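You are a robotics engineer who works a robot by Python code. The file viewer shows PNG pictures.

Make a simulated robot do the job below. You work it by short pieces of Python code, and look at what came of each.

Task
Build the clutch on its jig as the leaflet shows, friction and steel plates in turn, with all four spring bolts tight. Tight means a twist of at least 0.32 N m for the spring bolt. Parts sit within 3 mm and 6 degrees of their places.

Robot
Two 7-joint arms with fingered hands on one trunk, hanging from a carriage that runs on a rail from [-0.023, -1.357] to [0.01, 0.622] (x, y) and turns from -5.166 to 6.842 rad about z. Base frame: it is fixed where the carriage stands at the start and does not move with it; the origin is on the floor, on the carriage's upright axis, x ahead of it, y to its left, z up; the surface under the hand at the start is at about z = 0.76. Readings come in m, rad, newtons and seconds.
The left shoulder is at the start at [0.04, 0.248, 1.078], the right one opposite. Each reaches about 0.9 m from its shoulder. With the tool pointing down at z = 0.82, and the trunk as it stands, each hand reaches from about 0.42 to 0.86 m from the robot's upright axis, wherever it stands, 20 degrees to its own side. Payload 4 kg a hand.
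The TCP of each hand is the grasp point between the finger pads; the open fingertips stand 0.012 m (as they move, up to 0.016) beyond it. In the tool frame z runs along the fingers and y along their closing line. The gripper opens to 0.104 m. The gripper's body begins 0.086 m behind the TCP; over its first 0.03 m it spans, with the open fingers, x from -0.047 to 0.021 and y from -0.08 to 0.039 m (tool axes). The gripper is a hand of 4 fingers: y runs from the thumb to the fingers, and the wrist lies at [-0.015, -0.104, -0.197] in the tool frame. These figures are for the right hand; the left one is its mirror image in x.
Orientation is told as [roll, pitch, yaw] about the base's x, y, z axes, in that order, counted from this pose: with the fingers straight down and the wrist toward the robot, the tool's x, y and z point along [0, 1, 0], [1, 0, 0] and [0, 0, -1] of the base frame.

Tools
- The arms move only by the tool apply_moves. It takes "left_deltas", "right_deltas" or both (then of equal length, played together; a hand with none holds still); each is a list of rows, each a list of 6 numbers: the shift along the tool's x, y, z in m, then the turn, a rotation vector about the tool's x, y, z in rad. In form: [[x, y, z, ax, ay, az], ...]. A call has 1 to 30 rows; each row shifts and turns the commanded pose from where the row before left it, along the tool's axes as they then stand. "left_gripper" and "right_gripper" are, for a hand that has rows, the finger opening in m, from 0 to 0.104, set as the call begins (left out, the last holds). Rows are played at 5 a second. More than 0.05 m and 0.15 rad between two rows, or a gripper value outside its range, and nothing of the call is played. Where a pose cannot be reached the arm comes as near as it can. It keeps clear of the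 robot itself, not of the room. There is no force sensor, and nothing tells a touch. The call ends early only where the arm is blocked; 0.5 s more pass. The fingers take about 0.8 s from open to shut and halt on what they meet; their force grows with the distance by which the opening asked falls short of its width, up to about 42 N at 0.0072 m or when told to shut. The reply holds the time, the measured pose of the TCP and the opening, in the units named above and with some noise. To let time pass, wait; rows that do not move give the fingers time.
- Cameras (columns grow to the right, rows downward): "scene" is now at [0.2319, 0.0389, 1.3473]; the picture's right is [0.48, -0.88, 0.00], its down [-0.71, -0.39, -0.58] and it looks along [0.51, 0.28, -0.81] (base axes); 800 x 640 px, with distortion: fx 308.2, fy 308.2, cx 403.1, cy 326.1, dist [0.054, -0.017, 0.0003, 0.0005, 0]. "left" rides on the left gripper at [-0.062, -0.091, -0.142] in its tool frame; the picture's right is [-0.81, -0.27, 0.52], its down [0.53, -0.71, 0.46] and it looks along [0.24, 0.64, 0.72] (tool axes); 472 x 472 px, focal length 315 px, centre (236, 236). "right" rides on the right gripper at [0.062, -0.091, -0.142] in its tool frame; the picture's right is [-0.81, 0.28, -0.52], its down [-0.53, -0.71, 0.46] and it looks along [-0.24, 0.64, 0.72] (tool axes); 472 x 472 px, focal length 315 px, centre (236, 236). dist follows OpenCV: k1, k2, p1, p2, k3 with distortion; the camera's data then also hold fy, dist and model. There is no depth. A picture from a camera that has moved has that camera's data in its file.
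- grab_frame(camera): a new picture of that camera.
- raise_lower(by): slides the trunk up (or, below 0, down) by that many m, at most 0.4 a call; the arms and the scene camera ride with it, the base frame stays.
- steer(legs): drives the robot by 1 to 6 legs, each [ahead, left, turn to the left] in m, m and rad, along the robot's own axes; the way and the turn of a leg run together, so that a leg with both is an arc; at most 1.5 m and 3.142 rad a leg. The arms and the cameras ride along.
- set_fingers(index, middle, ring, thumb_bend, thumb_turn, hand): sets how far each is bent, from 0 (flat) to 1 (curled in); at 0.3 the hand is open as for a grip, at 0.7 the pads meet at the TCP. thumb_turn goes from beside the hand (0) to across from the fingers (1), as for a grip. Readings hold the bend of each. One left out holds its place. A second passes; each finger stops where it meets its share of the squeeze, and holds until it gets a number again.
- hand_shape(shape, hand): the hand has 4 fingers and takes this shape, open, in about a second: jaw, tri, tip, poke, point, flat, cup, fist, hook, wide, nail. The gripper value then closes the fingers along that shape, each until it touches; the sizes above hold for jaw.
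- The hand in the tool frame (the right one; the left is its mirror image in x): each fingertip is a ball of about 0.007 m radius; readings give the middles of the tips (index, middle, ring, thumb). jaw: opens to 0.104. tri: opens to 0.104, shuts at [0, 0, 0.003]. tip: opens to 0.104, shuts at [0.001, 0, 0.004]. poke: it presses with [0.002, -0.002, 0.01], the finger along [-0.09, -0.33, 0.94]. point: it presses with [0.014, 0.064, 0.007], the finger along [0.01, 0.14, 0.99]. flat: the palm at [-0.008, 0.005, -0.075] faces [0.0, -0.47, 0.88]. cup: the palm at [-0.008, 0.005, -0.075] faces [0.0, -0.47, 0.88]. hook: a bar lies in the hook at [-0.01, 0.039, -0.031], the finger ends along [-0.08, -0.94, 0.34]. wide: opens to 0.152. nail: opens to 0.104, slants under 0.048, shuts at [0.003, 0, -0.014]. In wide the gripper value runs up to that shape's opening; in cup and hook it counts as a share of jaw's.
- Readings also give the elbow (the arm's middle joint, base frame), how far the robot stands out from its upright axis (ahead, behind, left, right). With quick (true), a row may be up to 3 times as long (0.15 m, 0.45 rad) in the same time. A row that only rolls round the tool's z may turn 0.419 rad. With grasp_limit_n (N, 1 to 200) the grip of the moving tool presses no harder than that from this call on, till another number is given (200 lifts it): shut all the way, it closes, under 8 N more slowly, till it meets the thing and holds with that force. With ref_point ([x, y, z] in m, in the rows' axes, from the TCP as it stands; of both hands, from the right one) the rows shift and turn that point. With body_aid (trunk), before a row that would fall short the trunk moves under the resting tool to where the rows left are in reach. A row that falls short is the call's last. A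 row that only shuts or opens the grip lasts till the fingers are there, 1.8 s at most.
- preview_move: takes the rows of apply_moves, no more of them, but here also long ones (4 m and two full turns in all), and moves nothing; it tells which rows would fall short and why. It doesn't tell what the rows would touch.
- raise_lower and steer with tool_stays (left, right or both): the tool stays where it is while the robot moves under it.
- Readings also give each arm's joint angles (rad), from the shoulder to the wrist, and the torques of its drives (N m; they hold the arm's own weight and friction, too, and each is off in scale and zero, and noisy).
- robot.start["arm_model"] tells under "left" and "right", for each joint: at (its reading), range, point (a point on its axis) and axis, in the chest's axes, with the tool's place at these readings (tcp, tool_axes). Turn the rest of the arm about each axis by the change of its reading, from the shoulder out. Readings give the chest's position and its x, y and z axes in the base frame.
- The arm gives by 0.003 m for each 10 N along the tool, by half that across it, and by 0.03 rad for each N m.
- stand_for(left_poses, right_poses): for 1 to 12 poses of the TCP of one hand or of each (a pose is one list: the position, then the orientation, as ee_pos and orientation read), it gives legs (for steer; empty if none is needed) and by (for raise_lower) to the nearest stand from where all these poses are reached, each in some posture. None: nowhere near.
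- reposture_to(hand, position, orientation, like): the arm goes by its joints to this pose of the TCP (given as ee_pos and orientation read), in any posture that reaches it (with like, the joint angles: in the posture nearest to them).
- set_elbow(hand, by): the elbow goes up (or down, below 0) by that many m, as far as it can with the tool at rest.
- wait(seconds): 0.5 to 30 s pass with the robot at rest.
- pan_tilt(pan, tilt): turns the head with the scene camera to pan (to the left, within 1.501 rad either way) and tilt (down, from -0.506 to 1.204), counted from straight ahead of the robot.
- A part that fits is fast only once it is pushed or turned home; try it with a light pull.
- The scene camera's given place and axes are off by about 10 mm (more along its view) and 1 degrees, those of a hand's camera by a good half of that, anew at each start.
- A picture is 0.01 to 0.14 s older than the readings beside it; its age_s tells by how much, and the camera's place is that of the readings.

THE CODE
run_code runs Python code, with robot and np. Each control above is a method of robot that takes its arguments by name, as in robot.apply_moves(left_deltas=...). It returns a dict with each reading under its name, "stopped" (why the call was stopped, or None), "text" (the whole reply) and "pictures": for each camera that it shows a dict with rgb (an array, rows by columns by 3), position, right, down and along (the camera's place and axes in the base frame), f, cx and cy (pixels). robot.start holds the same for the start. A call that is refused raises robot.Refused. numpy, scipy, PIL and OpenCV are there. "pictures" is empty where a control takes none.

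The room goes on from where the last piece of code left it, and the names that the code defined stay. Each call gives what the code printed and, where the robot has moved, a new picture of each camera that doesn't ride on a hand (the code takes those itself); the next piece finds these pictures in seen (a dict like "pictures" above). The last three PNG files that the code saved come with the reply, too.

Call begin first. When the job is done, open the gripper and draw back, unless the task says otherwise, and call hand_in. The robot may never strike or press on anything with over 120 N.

Request:
begin()

```text
The code runs in /workdir/runs/start0.
time_s: 0.0
left_ee_pos: [0.3736, 0.5148, 1.0518]
left_orientation: [0.0, 0.0, -0.002]
left_finger_gap: 0.1036
left_shape: jaw
left_bend: [0.3, 0.3, 0.3, 0.3, 0.97]
left_fingertips: [[-0.0058, 0.0582, 0.0031], [0.011, 0.0587, 0.0042], [0.0288, 0.0601, -0.0005], [-0.0005, -0.0589, 0.0018]]
left_joint angles: [-0.365, 1.236, 1.124, 2.059, 1.456, -1.73, 0.185]
left_joint torques: [5.47, 12.62, 7.27, 0.06, -0.13, 0.74, 0.17]
left_elbow: [0.0236, 0.5619, 1.0005]
right_ee_pos: [0.635, 0.0252, 1.0884]
right_orientation: [0.0, -0.001, -0.003]
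right_finger_gap: 0.1036
right_shape: jaw
right_bend: [0.3, 0.3, 0.3, 0.3, 0.97]
right_fingertips: [[0.0064, 0.0582, 0.0025], [-0.0109, 0.0591, 0.004], [-0.0284, 0.059, -0.0005], [0.0004, -0.0591, 0.0029]]
right_joint angles: [1.888, 0.171, -1.447, 1.204, -1.895, 1.515, -2.121]
right_joint torques: [17.88, 1.01, 7.06, -2.1, -0.58, -0.47, 0.05]
right_elbow: [0.3487, -0.275, 1.1842]
trunk travel left (down, up): [-0.2, 0.563]
robot x, y, heading: [-0.0006, 0.0019, 0.002]
stands out: [0.712, 0.094, 0.627, 0.346]
chest position: [-0.0008, 0.0, 1.0785]
chest axes: [[1.0, 0.0, 0.0], [0.0, 1.0, 0.0], [0.0, 0.0, 1.0]]
head pan, tilt: [0.496, 0.948]
at 0 s; pictures: scene
```

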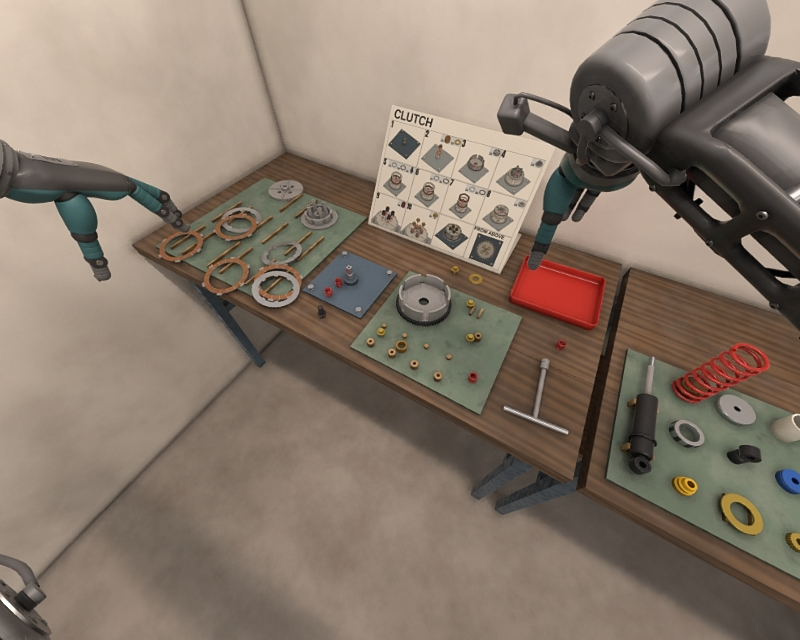

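```python
import json, os
from PIL import Image
s=robot.start
for k,v in s.items():
    if k not in('pictures','text'): print(k, v)
print({k:{a:b for a,b in v.items() if a!='rgb'} for k,v in s['pictures'].items()})
r=robot.grab_frame(camera='left'); print(r.keys()); print(r['text'])
Image.fromarray(r['pictures']['left']['rgb']).save('l.png')
r=robot.grab_frame(camera='right')
Image.fromarray(r['pictures']['right']['rgb']).save('r.png')
print(os.getcwd(), os.listdir('.'))
```

```text
stopped None
time_s 0.0
left_ee_pos [0.3736, 0.5148, 1.0518]
left_orientation [0.0, 0.0, -0.002]
left_finger_gap 0.1036
left_shape jaw
left_bend [0.3, 0.3, 0.3, 0.3, 0.97]
left_fingertips [[-0.0058, 0.0582, 0.0031], [0.011, 0.0587, 0.0042], [0.0288, 0.0601, -0.0005], [-0.0005, -0.0589, 0.0018]]
left_joint angles [-0.365, 1.236, 1.124, 2.059, 1.456, -1.73, 0.185]
left_joint torques [5.47, 12.62, 7.27, 0.06, -0.13, 0.74, 0.17]
left_elbow [0.0236, 0.5619, 1.0005]
right_ee_pos [0.635, 0.0252, 1.0884]
right_orientation [0.0, -0.001, -0.003]
right_finger_gap 0.1036
right_shape jaw
right_bend [0.3, 0.3, 0.3, 0.3, 0.97]
right_fingertips [[0.0064, 0.0582, 0.0025], [-0.0109, 0.0591, 0.004], [-0.0284, 0.059, -0.0005], [0.0004, -0.0591, 0.0029]]
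right_joint angles [1.888, 0.171, -1.447, 1.204, -1.895, 1.515, -2.121]
right_joint torques [17.88, 1.01, 7.06, -2.1, -0.58, -0.47, 0.05]
right_elbow [0.3487, -0.275, 1.1842]
trunk travel left (down, up) [-0.2, 0.563]
robot x, y, heading [-0.0006, 0.0019, 0.002]
stands out [0.712, 0.094, 0.627, 0.346]
chest position [-0.0008, 0.0, 1.0785]
chest axes [[1.0, 0.0, 0.0], [0.0, 1.0, 0.0], [0.0, 0.0, 1.0]]
head pan, tilt [0.496, 0.948]
arm_model {'left': {'at': [-0.36442, 1.23534, 1.12312, 2.06001, 1.45543, -1.72945, 0.18448], 'range': [[-1.15192, 2.96706], [-0.40143, 2.56563], [-2.56563, 2.56563], [0.03491, 2.51327], [-2.86234, 2.86234], [-2.00713, 2.00713], [-3.00197, 3.00197]], 'point': [[0.04, 0.1765, 0.0], [0.04, 0.2483, 0.0], [0.0286, 0.3402, -0.0299], [0.0237, 0.5638, -0.08], [0.1072, 0.5733, 0.0008], [0.2698, 0.5298, 0.1706], [0.3029, 0.5298, 0.1267]], 'axis': [[0.0, -1.0, 0.0], [0.9343, 0.0, -0.3564], [0.1173, -0.9443, 0.3075], [0.6966, -0.1425, -0.7032], [-0.6799, 0.1819, -0.7104], [-0.1474, -0.9829, -0.1106], [-0.6019, 0.0005, 0.7986]], 'slides': [False, False, False, False, False, False, False], 'tcp': [0.3742, 0.5147, -0.0267], 'tool_axes': [[0.0009, 1.0, 0.0001], [1.0, -0.0009, 0.0001], [0.0001, 0.0001, -1.0]]}, 'right': {'at': [1.88792, 0.17174, -1.44601, 1.2041, -1.89578, 1.51512, -2.12075], 'range': [[-1.15192, 2.96706], [-0.40143, 2.56563], [-2.56563, 2.56563], [0.03491, 2.51327], [-2.86234, 2.86234], [-2.00713, 2.00713], [-3.00197, 3.00197]], 'point': [[0.04, -0.1765, 0.0], [0.04, -0.2483, 0.0], [0.1311, -0.2649, 0.0299], [0.3475, -0.2736, 0.105], [0.4236, -0.1936, 0.1423], [0.5312, 0.0099, 0.2068], [0.5642, 0.01, 0.1629]], 'axis': [[0.0, -1.0, 0.0], [0.3119, 0.0, -0.9501], [0.9361, -0.1709, 0.3073], [-0.3297, -0.1226, 0.9361], [0.4498, 0.8514, 0.2699], [-0.6813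, 0.5225, -0.5127], [0.6016, 0.0007, -0.7988]], 'slides': [False, False, False, False, False, False, False], 'tcp': [0.6355, 0.0251, 0.0095], 'tool_axes': [[-0.0006, 1.0, 0.0004], [1.0, 0.0006, -0.0003], [-0.0003, 0.0004, -1.0]]}}
{'scene': {'position': array([0.2319, 0.0389, 1.3473]), 'right': array([ 0.4756, -0.8797,  0.    ]), 'down': array([-0.7142, -0.3861, -0.5839]), 'along': array([ 0.5136,  0.2777, -0.8119]), 'f': 308.2, 'cx': 403.1, 'cy': 326.1, 'fy': 308.2, 'dist': array([ 0.054 , -0.017 ,  0.0003,  0.0005,  0.    ]), 'model': 'radial', 'age_s': 0.029}, 'right': {'position': array([0.5463, 0.0865, 1.2297]), 'right': array([ 0.2769, -0.8097,  0.5174]), 'down': array([-0.7122, -0.5345, -0.4553]), 'along': array([ 0.6451, -0.2425, -0.7245]), 'f': 315.0, 'cx': 236.0, 'cy': 236.0, 'age_s': 0.035}, 'left': {'position': array([0.2837, 0.4525, 1.1929]), 'right': array([-0.2762, -0.8096, -0.518 ]), 'down': array([-0.7122,  0.5343, -0.4554]), 'along': array([ 0.6454,  0.2431, -0.7241]), 'f': 315.0, 'cx': 236.0, 'cy': 236.0, 'age_s': 0.033}}
dict_keys(['stopped', 'text', 'taken', 'pictures'])
taken
/workdir/runs/start0 ['now.json', '.link', 'r.png', '.new', '.mark', '.shown', 'l.png', 'printed.txt', 'pics']
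at 0 s; pictures: l.png, r.png
```

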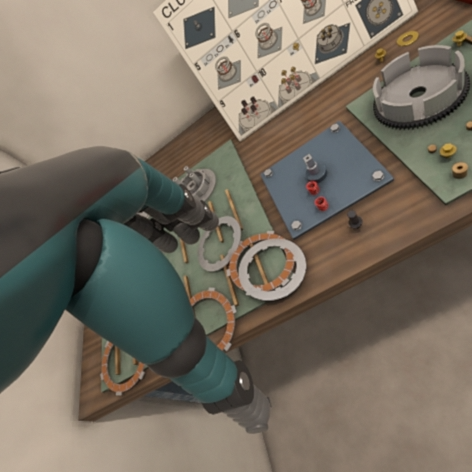

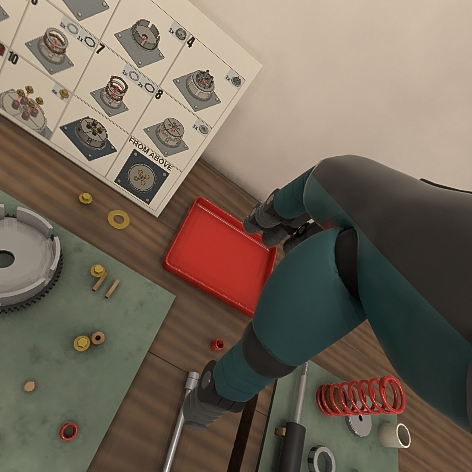

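```python
lib = r'''
import numpy as np, cv2, time, pickle
from PIL import Image, ImageDraw
from scipy.spatial.transform import Rotation as Rot
np.set_printoptions(precision=4, suppress=True, linewidth=160)
R0=np.array([[0,1,0],[1,0,0],[0,0,-1.]]).T
def o2R(o): return Rot.from_euler('xyz',o).as_matrix()@R0
def R2o(R): return Rot.from_matrix(R@R0.T).as_euler('xyz')
def Rz(a): return Rot.from_rotvec([0,0,a]).as_matrix()
def Ry(a): return Rot.from_rotvec([0,a,0]).as_matrix()
def Rx(a): return Rot.from_rotvec([a,0,0]).as_matrix()
def ray(c,uv):
    uv=np.atleast_2d(np.array(uv,float))
    if 'dist' in c and c['dist'] is not None:
        K=np.array([[c['f'],0,c['cx']],[0,c.get('fy',c['f']),c['cy']],[0,0,1]])
        n=cv2.undistortPoints(uv.reshape(-1,1,2),K,np.array(c['dist'],float)).reshape(-1,2)
    else:
        n=(uv-[c['cx'],c['cy']])/c['f']
    d=n[:,:1]*np.array(c['right'])+n[:,1:]*np.array(c['down'])+np.array(c['along'])
    return d/np.linalg.norm(d,axis=1,keepdims=True)
def onz(c,uv,z):
    d=ray(c,uv); p=np.array(c['position'])
    t=(z-p[2])/d[:,2]
    out=p+d*t[:,None]
    return out[0] if np.ndim(uv)==1 else out
def proj(c,P):
    P1=np.atleast_2d(np.array(P,float))-np.array(c['position'])
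    x=P1@np.array(c['right']);y=P1@np.array(c['down']);z=P1@np.array(c['along'])
    x=x/z;y=y/z
    if 'dist' in c and c['dist'] is not None:
        k1,k2,p1,p2,k3=c['dist']; r2=x*x+y*y
        f=1+k1*r2+k2*r2*r2+k3*r2**3
        x,y=x*f+2*p1*x*y+p2*(r2+2*x*x), y*f+p1*(r2+2*y*y)+2*p2*x*y
    out=np.stack([c['f']*x+c['cx'],c.get('fy',c['f'])*y+c['cy']],1)
    return out[0] if np.ndim(P)==1 else out
def tri(obs):
    A=np.zeros((3,3));b=np.zeros(3)
    for c,uv in obs:
        d=ray(c,uv)[0];M=np.eye(3)-np.outer(d,d);A+=M;b+=M@np.array(c['position'])
    P=np.linalg.solve(A,b)
    return P,[np.round(proj(c,P)-uv,1) for c,uv in obs]
def crop(c,box,s=3,name='c.png',grid=0):
    rgb=c['rgb'] if isinstance(c,dict) else c
    im=Image.fromarray(rgb).crop(box); im=im.resize((int(im.width*s),int(im.height*s)),Image.BICUBIC)
    if grid:
        d=ImageDraw.Draw(im)
        for x in range((box[0]//grid+1)*grid,box[2],grid):
            X=(x+.5-box[0])*s; d.line([(X,0),(X,8)],fill=(0,255,255)); d.text((X+2,8),str(x),fill=(0,255,255))
        for y in range((box[1]//grid+1)*grid,box[3],grid):
            Y=(y+.5-box[1])*s; d.line([(0,Y),(8,Y)],fill=(0,255,255)); d.text((10,Y-4),str(y),fill=(0,255,255))
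    if name: im.save(name)
    return im
def ortho(c,z,x0,x1,y0,y1,res=0.0005,name='o.png',grid=0.02):
    # picture: up = +x, left = +y
    xs=np.arange(x1,x0,-res);ys=np.arange(y1,y0,-res)
    X,Y=np.meshgrid(xs,ys,indexing='ij')
    uv=proj(c,np.stack([X.ravel(),Y.ravel(),np.full(X.size,z)],1)).astype(np.float32)
    im=cv2.remap(c['rgb'],uv[:,0].reshape(X.shape),uv[:,1].reshape(X.shape),cv2.INTER_CUBIC)
    im=Image.fromarray(im)
    if grid:
        d=ImageDraw.Draw(im)
        for x in np.arange(np.ceil(x0/grid)*grid,x1,grid):
            r=(x1-x)/res; d.line([(0,r),(8,r)],fill=(0,255,255)); d.text((10,r-5),'%.3f'%x,fill=(0,255,255))
            for y in np.arange(np.ceil(y0/grid)*grid,y1,grid):
                cc=(y1-y)/res; d.line([(cc-2,r),(cc+2,r)],fill=(0,255,255)); d.line([(cc,r-2),(cc,r+2)],fill=(0,255,255))
        for y in np.arange(np.ceil(y0/grid)*grid,y1,grid):
            cc=(y1-y)/res; d.line([(cc,0),(cc,8)],fill=(0,255,255)); d.text((cc-12,9),'%.3f'%y,fill=(0,255,255))
    if name: im.save(name)
    return im
'''
open('lib0.py','w').write(lib); exec(lib)
c=robot.start['pictures']['scene']
for n,uv in dict(jig=(350,284),basket=(423,305),leafL=(369,225),leafR=(499,273),tray=(558,293),wrench=(537,420),hub=(320,217),press=(285,190),f1=(181,246),f2=(228,275),f3=(237,225),f4=(277,285),tabcorner=(133,244),tabc2=(577,478),tabb=(287,152)).items():
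    print(n,onz(c,uv,0.76))
ortho(c,0.76,0.3,1.0,-0.3,1.1,res=0.001,grid=0.1)
crop(c,(360,95,570,285),5)
```

```text
jig [0.6563 0.4251 0.76  ]
basket [0.6832 0.2271 0.76  ]
leafL [0.8879 0.5118 0.76  ]
leafR [0.8777 0.0982 0.76  ]
tray [ 0.8781 -0.0532  0.76  ]
wrench [ 0.531 -0.089  0.76 ]
hub [0.8482 0.666  0.76  ]
press [0.9106 0.8577 0.76  ]
f1 [0.5506 0.9195 0.76  ]
f2 [0.5304 0.7216 0.76  ]
f3 [0.6952 0.8567 0.76  ]
f4 [0.5637 0.587  0.76  ]
tabcorner [0.493  1.0392 0.76  ]
tabc2 [ 0.4641 -0.1718  0.76  ]
tabb [1.1139 1.021  0.76  ]
at 0 s; pictures: o.png, c.png
```

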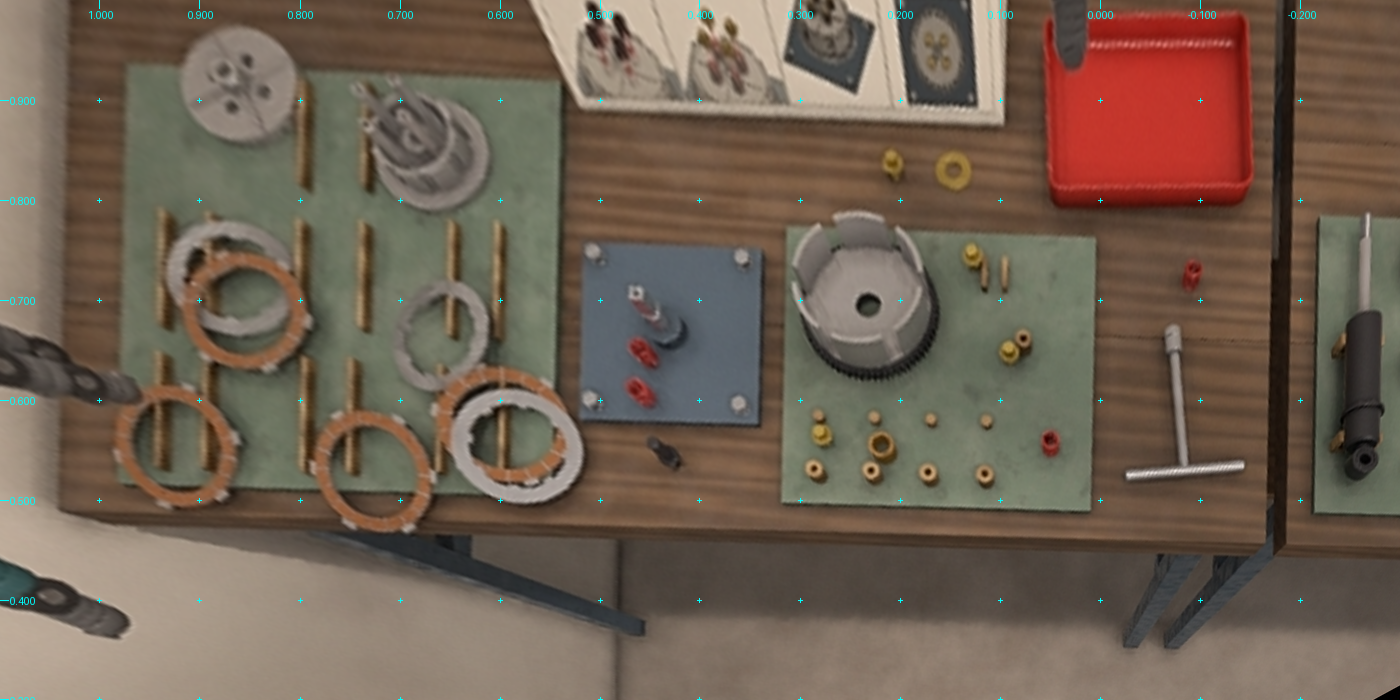

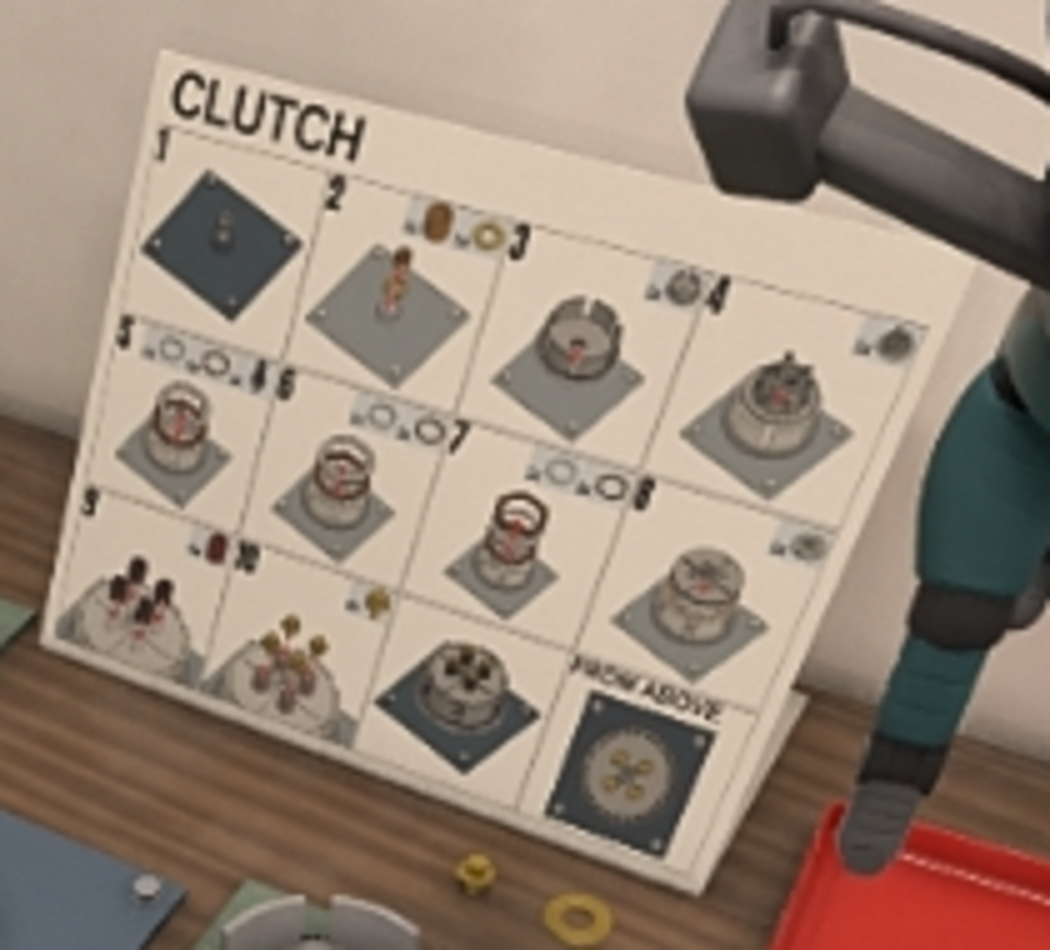

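```python
lib1 = r'''
ST={}
def upd(r):
    for k,v in r.items():
        if k not in ('pictures','text'): ST[k]=v
    return r
def pose(h): return np.array(ST[h+'_ee_pos']), o2R(ST[h+'_orientation'])
CMD={}
def sync(h=None):
    for k in ([h] if h else ['left','right']): CMD[k]=pose(k)
def rows_to(p0,Ra,p1,Rb,step=0.04,astep=0.12,nmin=1):
    rv=Rot.from_matrix(Ra.T@Rb).as_rotvec()
    n=int(max(nmin,np.ceil(np.linalg.norm(p1-p0)/step-1e-9),np.ceil(np.linalg.norm(rv)/astep-1e-9)))
    rows=[];Rc=Ra.copy();dR=Rot.from_rotvec(rv/n).as_matrix()
    for i in range(n):
        rows.append([float(x) for x in list(Rc.T@((p1-p0)/n))+list(rv/n)]); Rc=Rc@dR
    return rows
def advance(h,rows):
    p,R=CMD[h];p=p.copy();R=R.copy()
    for r in rows:
        p=p+R@np.array(r[:3]);R=R@Rot.from_rotvec(r[3:]).as_matrix()
    CMD[h]=(p,R)
def err(h):
    p,R=pose(h);pc,Rc=CMD[h]
    return p-pc, Rot.from_matrix(R@Rc.T).as_rotvec()
def show(h):
    e,er=err(h)
    print(h,'p',np.array(ST[h+'_ee_pos']),'o',np.array(ST[h+'_orientation']),'gap',ST[h+'_finger_gap'],'err mm',np.round(e*1000,1),'mrad',np.round(er*1000),'t',ST['time_s'])
def play(h,rows,grip=None,verbose=True,**kw):
    r=None
    for i in range(0,len(rows),30):
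        a={h+'_deltas':rows[i:i+30]}
        if grip is not None and i==0: a[h+'_gripper']=float(grip)
        r=upd(robot.apply_moves(**a,**kw)); advance(h,rows[i:i+30])
        if r['stopped']:
            print('STOPPED',r['stopped']); show(h); sync(h); return r
    if verbose: show(h)
    return r
def go(h,p=None,R=None,grip=None,step=0.04,astep=0.12,nmin=1,verbose=True,**kw):
    p0,Ra=CMD[h]
    p=p0 if p is None else np.array(p,float); R=Ra if R is None else R
    return play(h,rows_to(p0,Ra,p,R,step,astep,nmin),grip,verbose,**kw)
def rel(h,d,**kw): return go(h,CMD[h][0]+np.array(d,float),**kw)
def prev(h,wps,pr=True):
    p0,Ra=CMD[h];rows=[]
    for p,R in wps:
        p=np.array(p,float); rows+=rows_to(p0,Ra,p,R,10,10);p0,Ra=p,R
    r=robot.preview_move(**{h+'_deltas':rows})
    if pr: print(r['text'])
    return r
def grip(h,g,n=1,**kw): return play(h,[[0.]*6]*n,g,**kw)
PICS={}
def snap(cam,name=None,s=2,save=True):
    c=robot.grab_frame(camera=cam)['pictures'][cam]
    c=dict(c); c['cam']=cam
    if cam!='scene': c['tool']=pose(cam); c['q']=list(ST[cam+'_joint angles']); c['tips']=np.array(ST[cam+'_fingertips'])
    if name:
        PICS[name]=c
        if save:
            im=Image.fromarray(c['rgb']); im.resize((int(im.width*s),int(im.height*s)),Image.BICUBIC).save(name+'.png')
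    return c
CAMP={'right':np.array([0.062,-0.091,-0.142]),'left':np.array([-0.062,-0.091,-0.142])}
CAMR={}
for h in ('left','right'):
    c=robot.start['pictures'][h]; p=np.array(robot.start[h+'_ee_pos']);R=o2R(robot.start[h+'_orientation'])
    CAMP[h]=R.T@(c['position']-p); CAMR[h]=R.T@np.stack([c['right'],c['down'],c['along']],1)
'''
open('lib1.py','w').write(lib1); exec(lib1)
upd(robot.start); sync()
print(CAMP,CAMR)
c=robot.start['pictures']['scene']
print('wall',onz(c,[(30,552),(130,462),(250,362)],0))
for uv in [(392,105),(554,148)]:
    d=ray(c,uv)[0]
    for y in ([0.50,0.515,0.53] if uv[0]<400 else [0.09,0.1,0.11]):
        print(c['position']+d*(y-c['position'][1])/d[1])
print(robot.preview_move(right_deltas=[[0.1,0,0,0,0,0]])['text'])
```

```text
{'right': array([ 0.061 , -0.0887, -0.1414]), 'left': array([-0.0625, -0.0898, -0.1411])} {'left': array([[-0.8102,  0.5329,  0.2444],
       [-0.2746, -0.7133,  0.6449],
       [ 0.518 ,  0.4554,  0.7241]]), 'right': array([[-0.8089, -0.5366, -0.2406],
       [ 0.2798, -0.711 ,  0.6451],
       [-0.5171,  0.4546,  0.7251]])}
wall [[-0.3658  1.1737  0.    ]
 [-0.0198  1.1404  0.    ]
 [ 0.5354  1.0583  0.    ]]
[1.0255 0.5    1.0277]
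[1.0513 0.515  1.0173]
[1.0771 0.53   1.0069]
[1.0073 0.09   1.0202]
[1.159  0.1    0.9562]
[1.3107 0.11   0.8922]
every row is in reach
right fingertips at the last pose, as now bent (base frame): [[0.693, 0.131, 1.085], [0.694, 0.114, 1.084], [0.695, 0.097, 1.088], [0.576, 0.125, 1.086]]
at 0 s; pictures: scene
```

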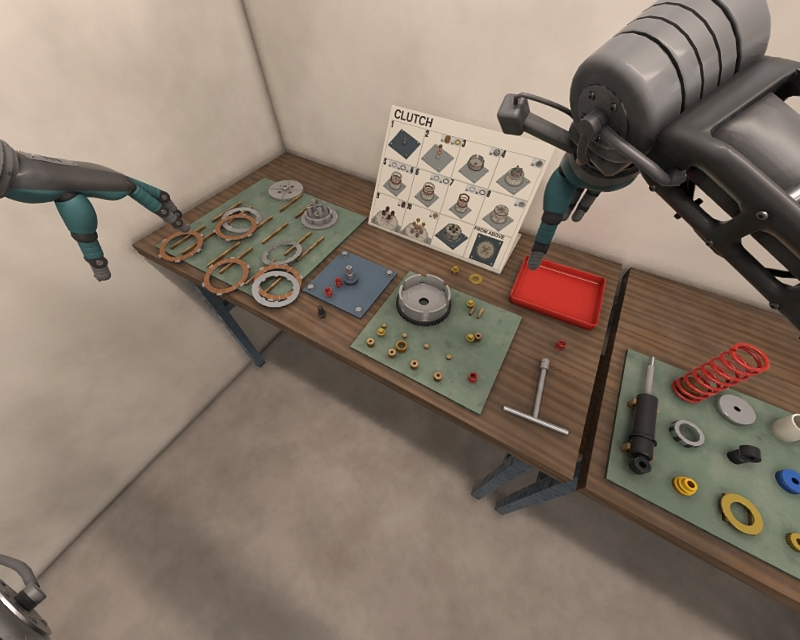

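```python
go('left',[0.42,0.40,1.06])
print(ST['left_elbow'],ST['stands out'])
r=upd(robot.steer(legs=[[0,0.25,0]])); print(r['text']); sync()
r=upd(robot.hand_shape(shape='fist',hand='right'))
r=upd(robot.pan_tilt(pan=0.2,tilt=0.9))
snap('right','r');snap('left','l')
```

```text
left p [0.4195 0.4027 1.0595] o [0. 0. 0.] gap 0.1036 err mm [-0.5  2.7 -0.5] mrad [0. 0. 2.] t 1.4
[0.0572, 0.574, 1.0748] [0.712, 0.094, 0.643, 0.346]
time_s: 3.9
left_ee_pos: [0.4214, 0.6569, 1.0594]
left_orientation: [0.0, 0.0, 0.003]
left_finger_gap: 0.1036
left_shape: jaw
left_bend: [0.3, 0.3, 0.3, 0.3, 0.97]
left_fingertips: [[-0.0058, 0.0582, 0.0031], [0.011, 0.0587, 0.0042], [0.0288, 0.0601, -0.0005], [-0.0005, -0.0589, 0.0018]]
left_joint angles: [-0.356, 1.497, 0.953, 2.176, 1.51, -1.552, 0.545]
left_joint torques: [7.17, 11.14, 8.03, -1.89, -0.37, 0.59, 0.14]
left_elbow: [0.063, 0.8265, 1.072]
right_ee_pos: [0.64, 0.2786, 1.0877]
right_orientation: [0.0, 0.002, 0.005]
right_finger_gap: 0.1036
right_shape: jaw
right_bend: [0.3, 0.3, 0.3, 0.3, 0.97]
right_fingertips: [[0.0064, 0.0582, 0.0025], [-0.0109, 0.0591, 0.004], [-0.0284, 0.059, -0.0005], [0.0004, -0.0591, 0.0029]]
right_joint angles: [1.888, 0.171, -1.447, 1.204, -1.895, 1.515, -2.121]
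right_joint torques: [17.84, 0.95, 7.1, -1.65, -0.59, -0.49, 0.06]
right_elbow: [0.3499, -0.0195, 1.1823]
trunk travel left (down, up): [-0.2, 0.563]
robot x, y, heading: [0.0071, 0.2499, 0.002]
stands out: [0.712, 0.094, 0.643, 0.346]
chest position: [0.0033, 0.2538, 1.0779]
chest axes: [[1.0, 0.0038, 0.0001], [-0.0038, 1.0, -0.0002], [-0.0001, 0.0002, 1.0]]
head pan, tilt: [0.496, 0.948]
at 7 s; pictures: scene, r.png, l.png
```

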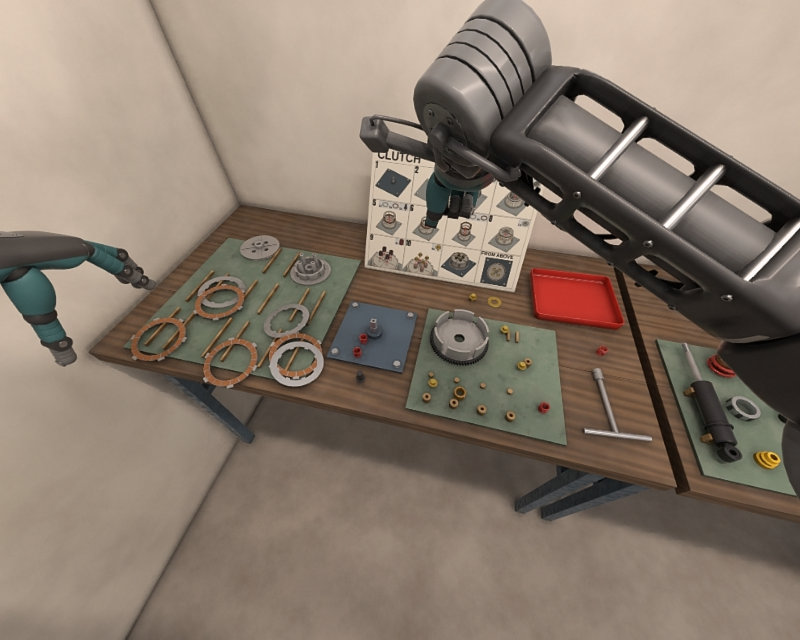

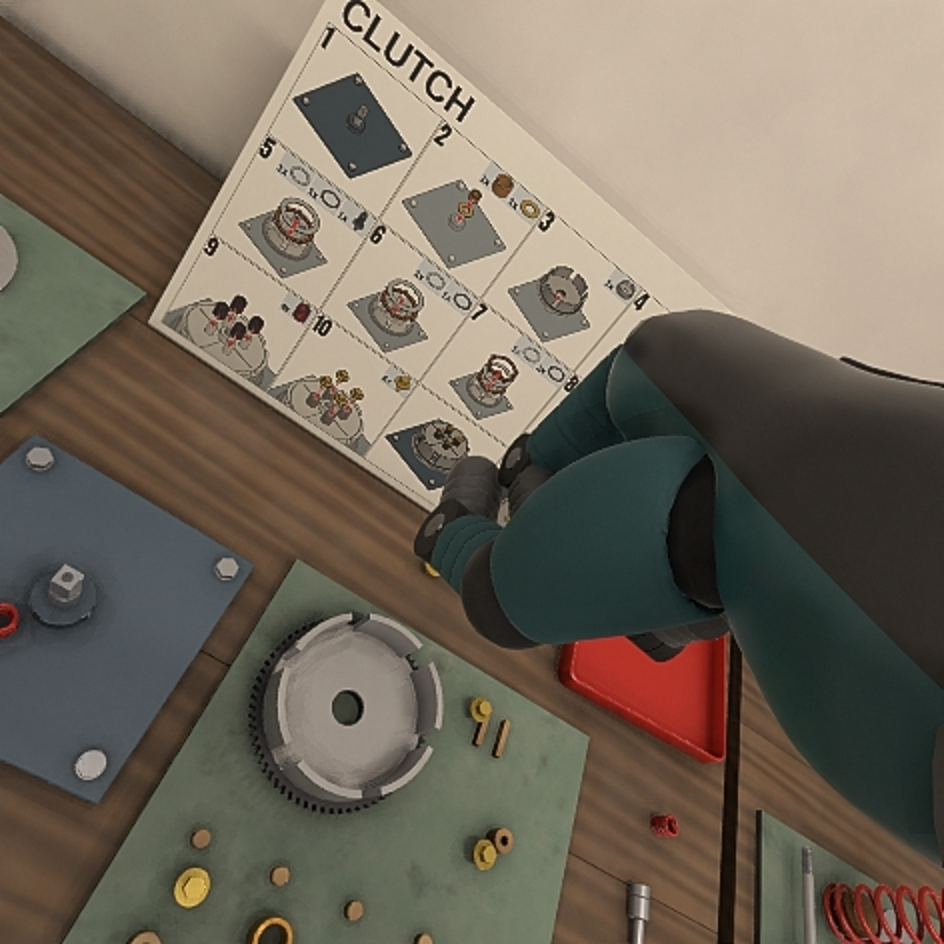

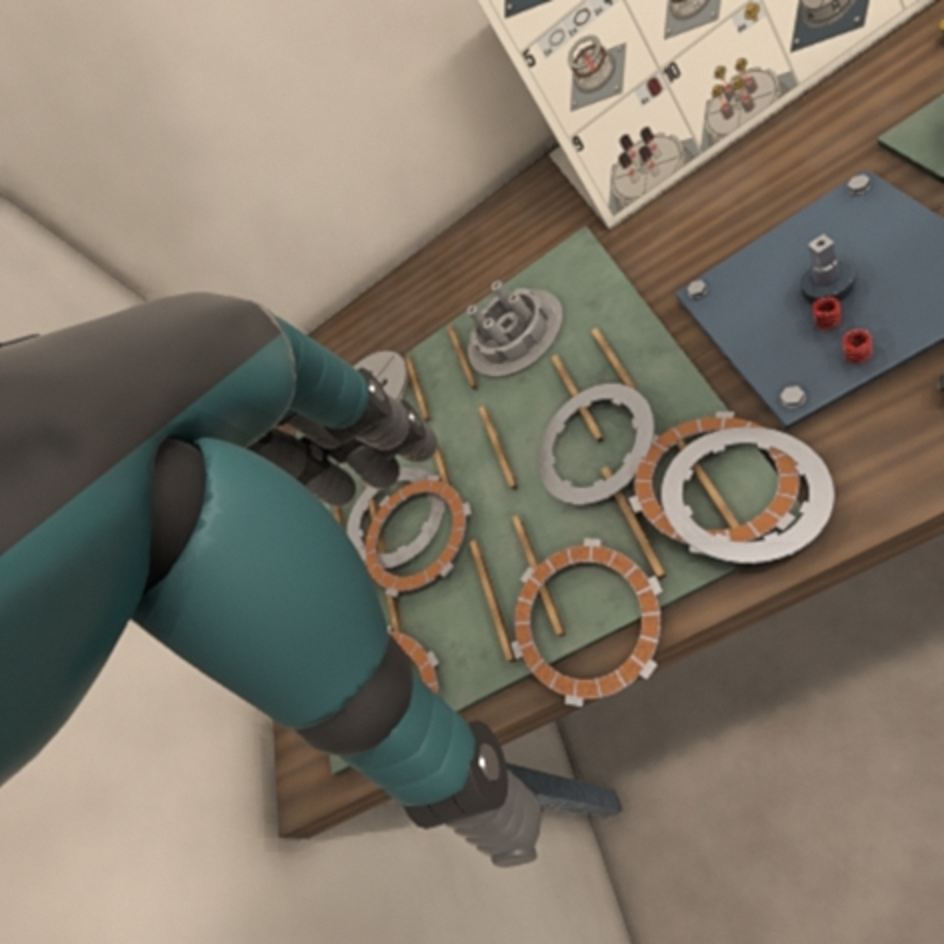

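```python
Rd=o2R([0,0,0])
prev('right',[([0.82,0.28,0.97],Rd),([0.82,0.05,0.97],Rd)])
go('right',[0.82,0.30,0.97],Rd)
snap('right','lf1',save=False)
go('right',[0.82,0.17,0.97],Rd)
snap('right','lf2',save=False)
go('right',[0.82,0.05,0.97],Rd)
snap('right','lf3',save=False)
def leaf(c,y1,y0,s0,s1,res,name):
    o=np.array([0.885,0,0.765]);u=np.array([0.16,0,0.257]);u/=np.linalg.norm(u)
    ys=np.arange(y1,y0,-res);ss=np.arange(s1,s0,-res)
    S,Y=np.meshgrid(ss,ys,indexing='ij')
    P=o+S.ravel()[:,None]*u+Y.ravel()[:,None]*np.array([0.02,1,0])-np.array([0.006,0,0])
    uv=proj(c,P).astype(np.float32)
    Image.fromarray(cv2.remap(c['rgb'],uv[:,0].reshape(S.shape),uv[:,1].reshape(S.shape),cv2.INTER_LANCZOS4)).save(name)
leaf(PICS['lf1'],0.53,0.25,0,0.31,0.00028,'a.png')
leaf(PICS['lf2'],0.43,0.15,0,0.31,0.00028,'b.png')
leaf(PICS['lf3'],0.33,0.05,0,0.31,0.00028,'c.png')
```

```text
right hand would fall short: row 1, 2 (row 1: the arm is stretched; short by 0.066 m and 0.0 rad; another posture of the arm reaches the last pose; with body_aid the robot looks for a place from which the rows are in reach)
right fingertips at the last pose, as now bent (base frame): [[0.815, 0.057, 1.028], [0.813, 0.042, 1.028], [0.809, 0.027, 1.032], [0.838, 0.072, 0.99]]
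right p [0.7564 0.2925 1.0108] o [0.    0.002 0.005] gap 0.0001 err mm [-63.6  -7.5  40.8] mrad [-0.  2.  5.] t 8.2
right p [0.7566 0.1623 1.011 ] o [0.002 0.002 0.005] gap 0.0001 err mm [-63.4  -7.7  41. ] mrad [2. 2. 5.] t 9.5
right p [0.7555 0.0433 1.0079] o [0.002 0.002 0.005] gap 0.0001 err mm [-64.5  -6.7  37.9] mrad [2. 2. 5.] t 10.6
at 11 s; pictures: scene, a.png, b.png, c.png
```

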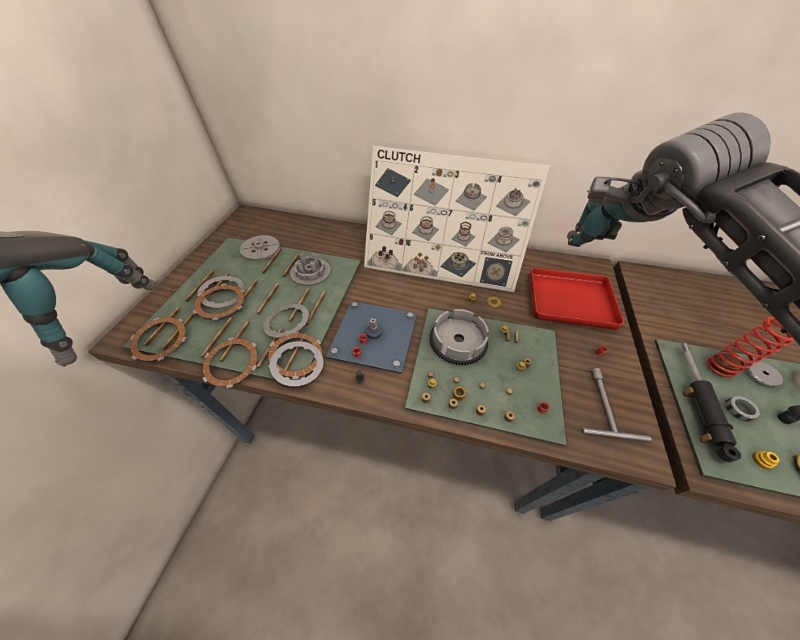

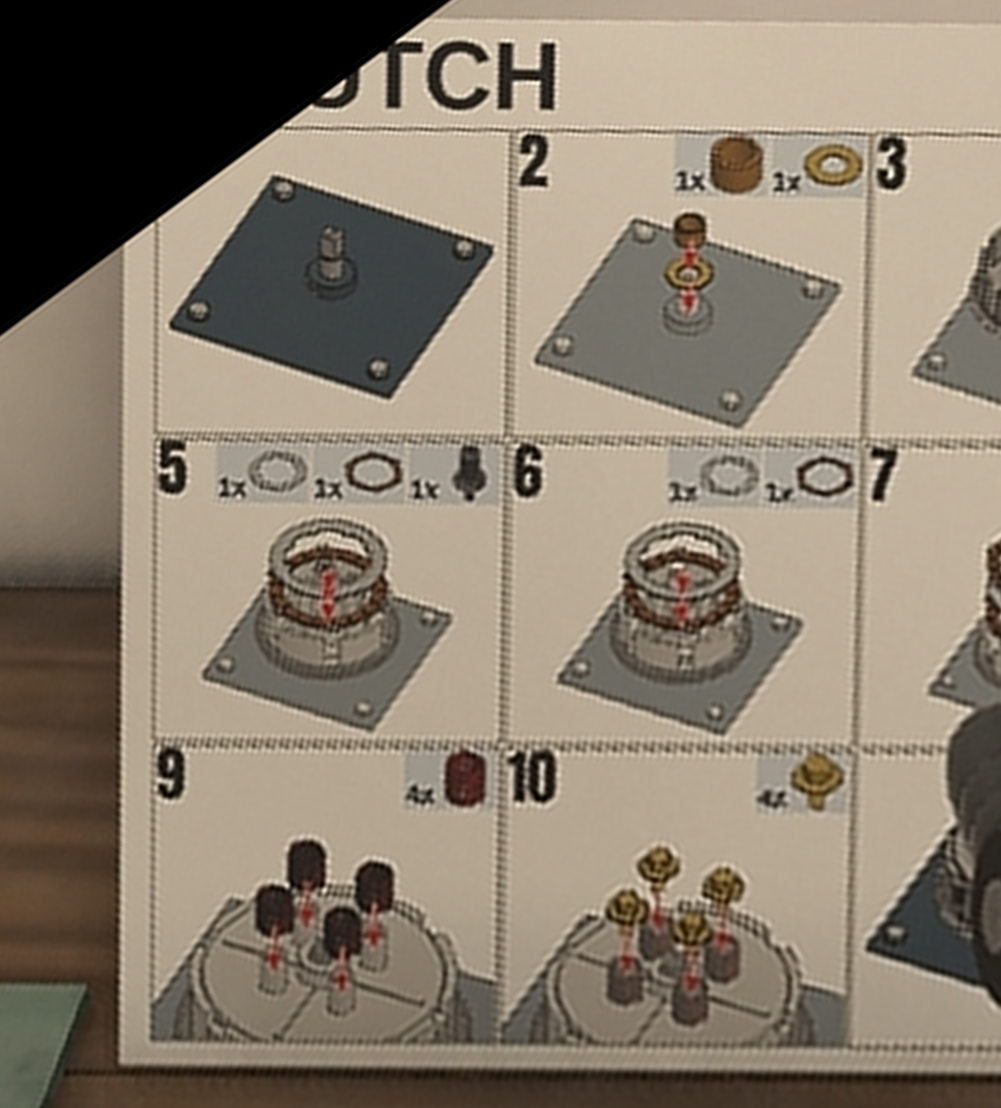

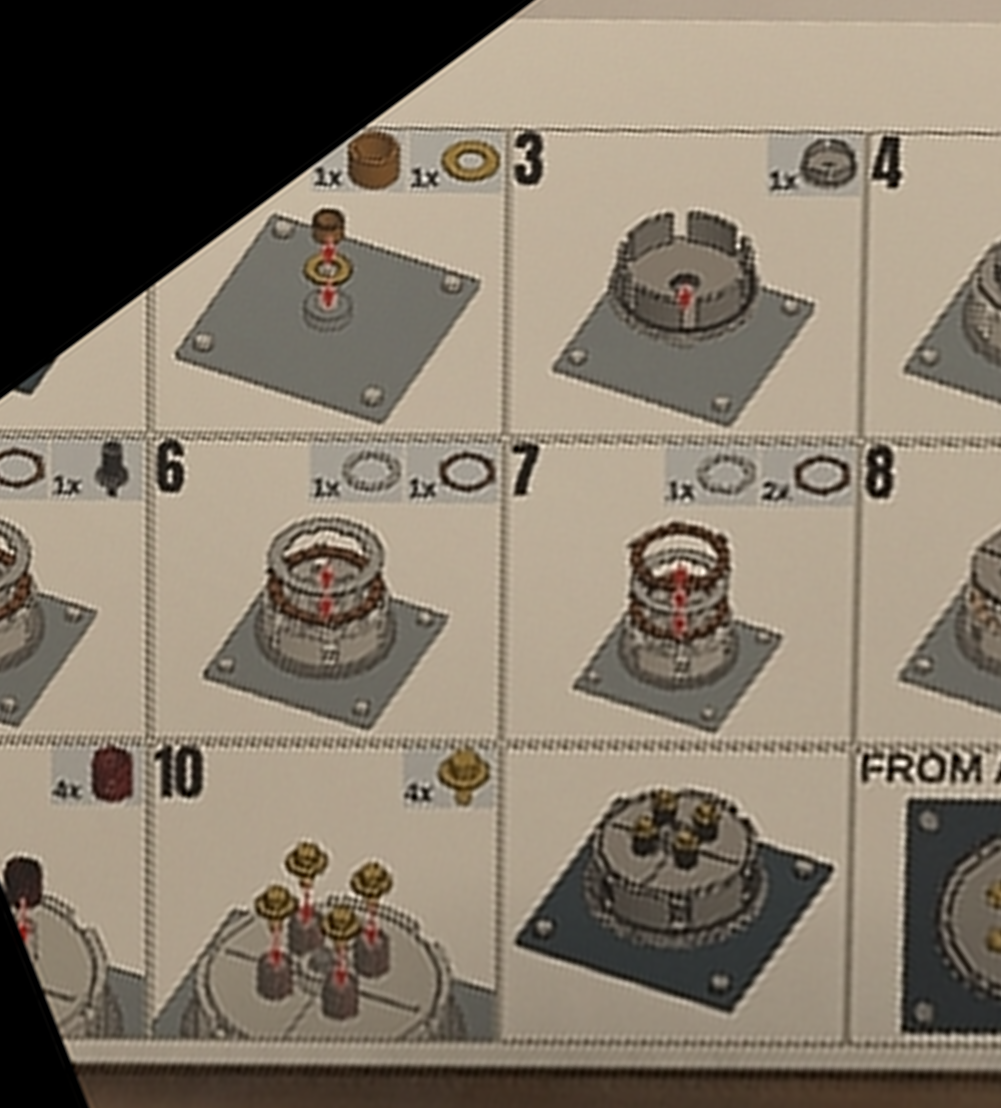

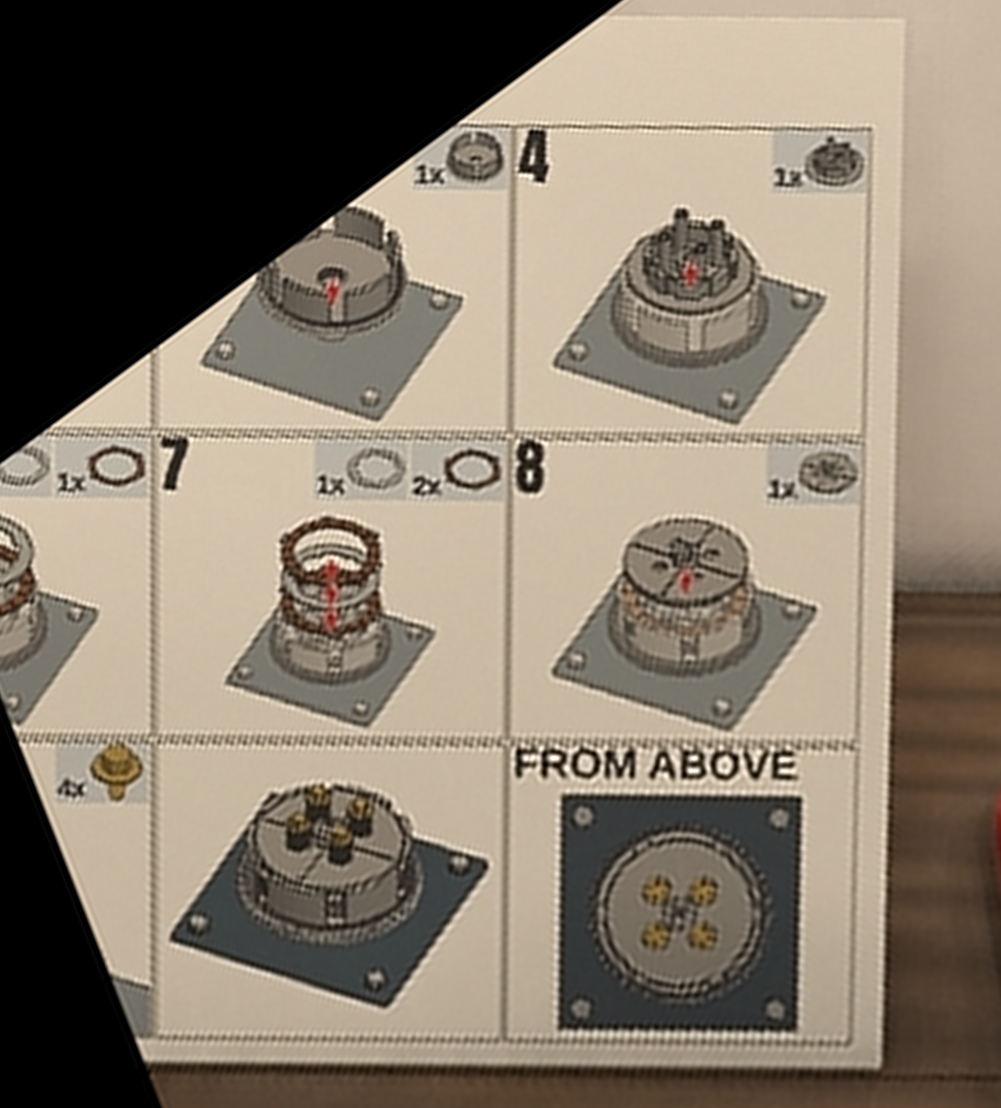

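```python
sync()
r=robot.apply_moves(right_deltas=rows_to(*CMD['right'],np.array([0.68,0.05,0.98]),Rd)); upd(r); print(r['text']); print(r.keys())
sync()
r=upd(robot.raise_lower(by=-0.06)); sync(); show('right'); show('left')
go('right',[0.62,0.08,0.92],Rd)
snap('right','s1')
go('right',[0.62,0.24,0.92],Rd)
snap('right','s2')
go('right',[0.62,0.36,0.92],Rd)
snap('right','s3')
```

```text
time_s: 11.7
left_ee_pos: [0.4224, 0.6575, 1.0594]
left_orientation: [0.0, 0.0, 0.003]
left_finger_gap: 0.1036
left_shape: jaw
left_bend: [0.3, 0.3, 0.3, 0.3, 0.97]
left_fingertips: [[-0.0058, 0.0582, 0.0031], [0.011, 0.0587, 0.0042], [0.0288, 0.0601, -0.0005], [-0.0005, -0.0589, 0.0018]]
left_joint angles: [-0.356, 1.497, 0.953, 2.176, 1.51, -1.552, 0.545]
left_joint torques: [7.3, 11.58, 7.79, -1.61, -0.36, 0.6, 0.13]
left_elbow: [0.063, 0.8265, 1.072]
right_ee_pos: [0.6844, 0.05, 0.9819]
right_orientation: [0.001, -0.003, -0.004]
right_finger_gap: 0.0001
right_shape: fist
right_bend: [1.0, 1.0, 1.0, 0.87, 0.85]
right_fingertips: [[0.0052, -0.0056, -0.0581], [-0.01, -0.0072, -0.0579], [-0.0251, -0.0102, -0.0619], [0.0201, 0.0185, -0.0202]]
right_joint angles: [1.712, 0.712, -1.504, 1.466, -1.936, 1.272, -2.337]
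right_joint torques: [17.27, -1.18, 8.2, -0.85, -0.52, -0.55, 0.13]
right_elbow: [0.3084, -0.1843, 1.1194]
right joints allow a turn about the tool's z of: [1.745, -0.349]
trunk travel left (down, up): [-0.2, 0.563]
robot x, y, heading: [0.0071, 0.2501, 0.002]
stands out: [0.722, 0.094, 0.643, 0.509]
chest position: [0.0042, 0.253, 1.0789]
chest axes: [[1.0, 0.0039, 0.0004], [-0.0039, 1.0, 0.0002], [-0.0004, -0.0002, 1.0]]
head pan, tilt: [0.201, 0.901]
dict_keys(['stopped', 'text', 'time_s', 'left_ee_pos', 'left_orientation', 'left_finger_gap', 'left_shape', 'left_bend', 'left_fingertips', 'left_joint angles', 'left_joint torques', 'left_elbow', 'right_ee_pos', 'right_orientation', 'right_finger_gap', 'right_shape', 'right_bend', 'right_fingertips', 'right_joint angles', 'right_joint torques', 'right_elbow', "right joints allow a turn about the tool's z of", 'trunk travel left (down, up)', 'robot x, y, heading', 'stands out', 'chest position', 'chest axes', 'head pan, tilt', 'pictures'])
right p [0.6849 0.0517 0.923 ] o [-0.001 -0.005 -0.004] gap 0.0001 err mm [0. 0. 0.] mrad [0. 0. 0.] t 13.0
left p [0.4225 0.6564 0.9985] o [ 0.    -0.001  0.003] gap 0.1036 err mm [0. 0. 0.] mrad [0. 0. 0.] t 13.0
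right p [0.6188 0.0785 0.9214] o [-0.003 -0.001 -0.005] gap 0.0001 err mm [-1.2 -1.5  1.4] mrad [-3. -1. -5.] t 13.8
right p [0.6211 0.2364 0.9212] o [-0.003  0.004 -0.004] gap 0.0001 err mm [ 1.1 -3.6  1.2] mrad [-3.  4. -4.] t 15.0
right p [0.6238 0.3563 0.9206] o [-0.003  0.004 -0.002] gap 0.0001 err mm [ 3.8 -3.7  0.6] mrad [-3.  4. -2.] t 16.1
at 16 s; pictures: scene, s1.png, s2.png, s3.png
```

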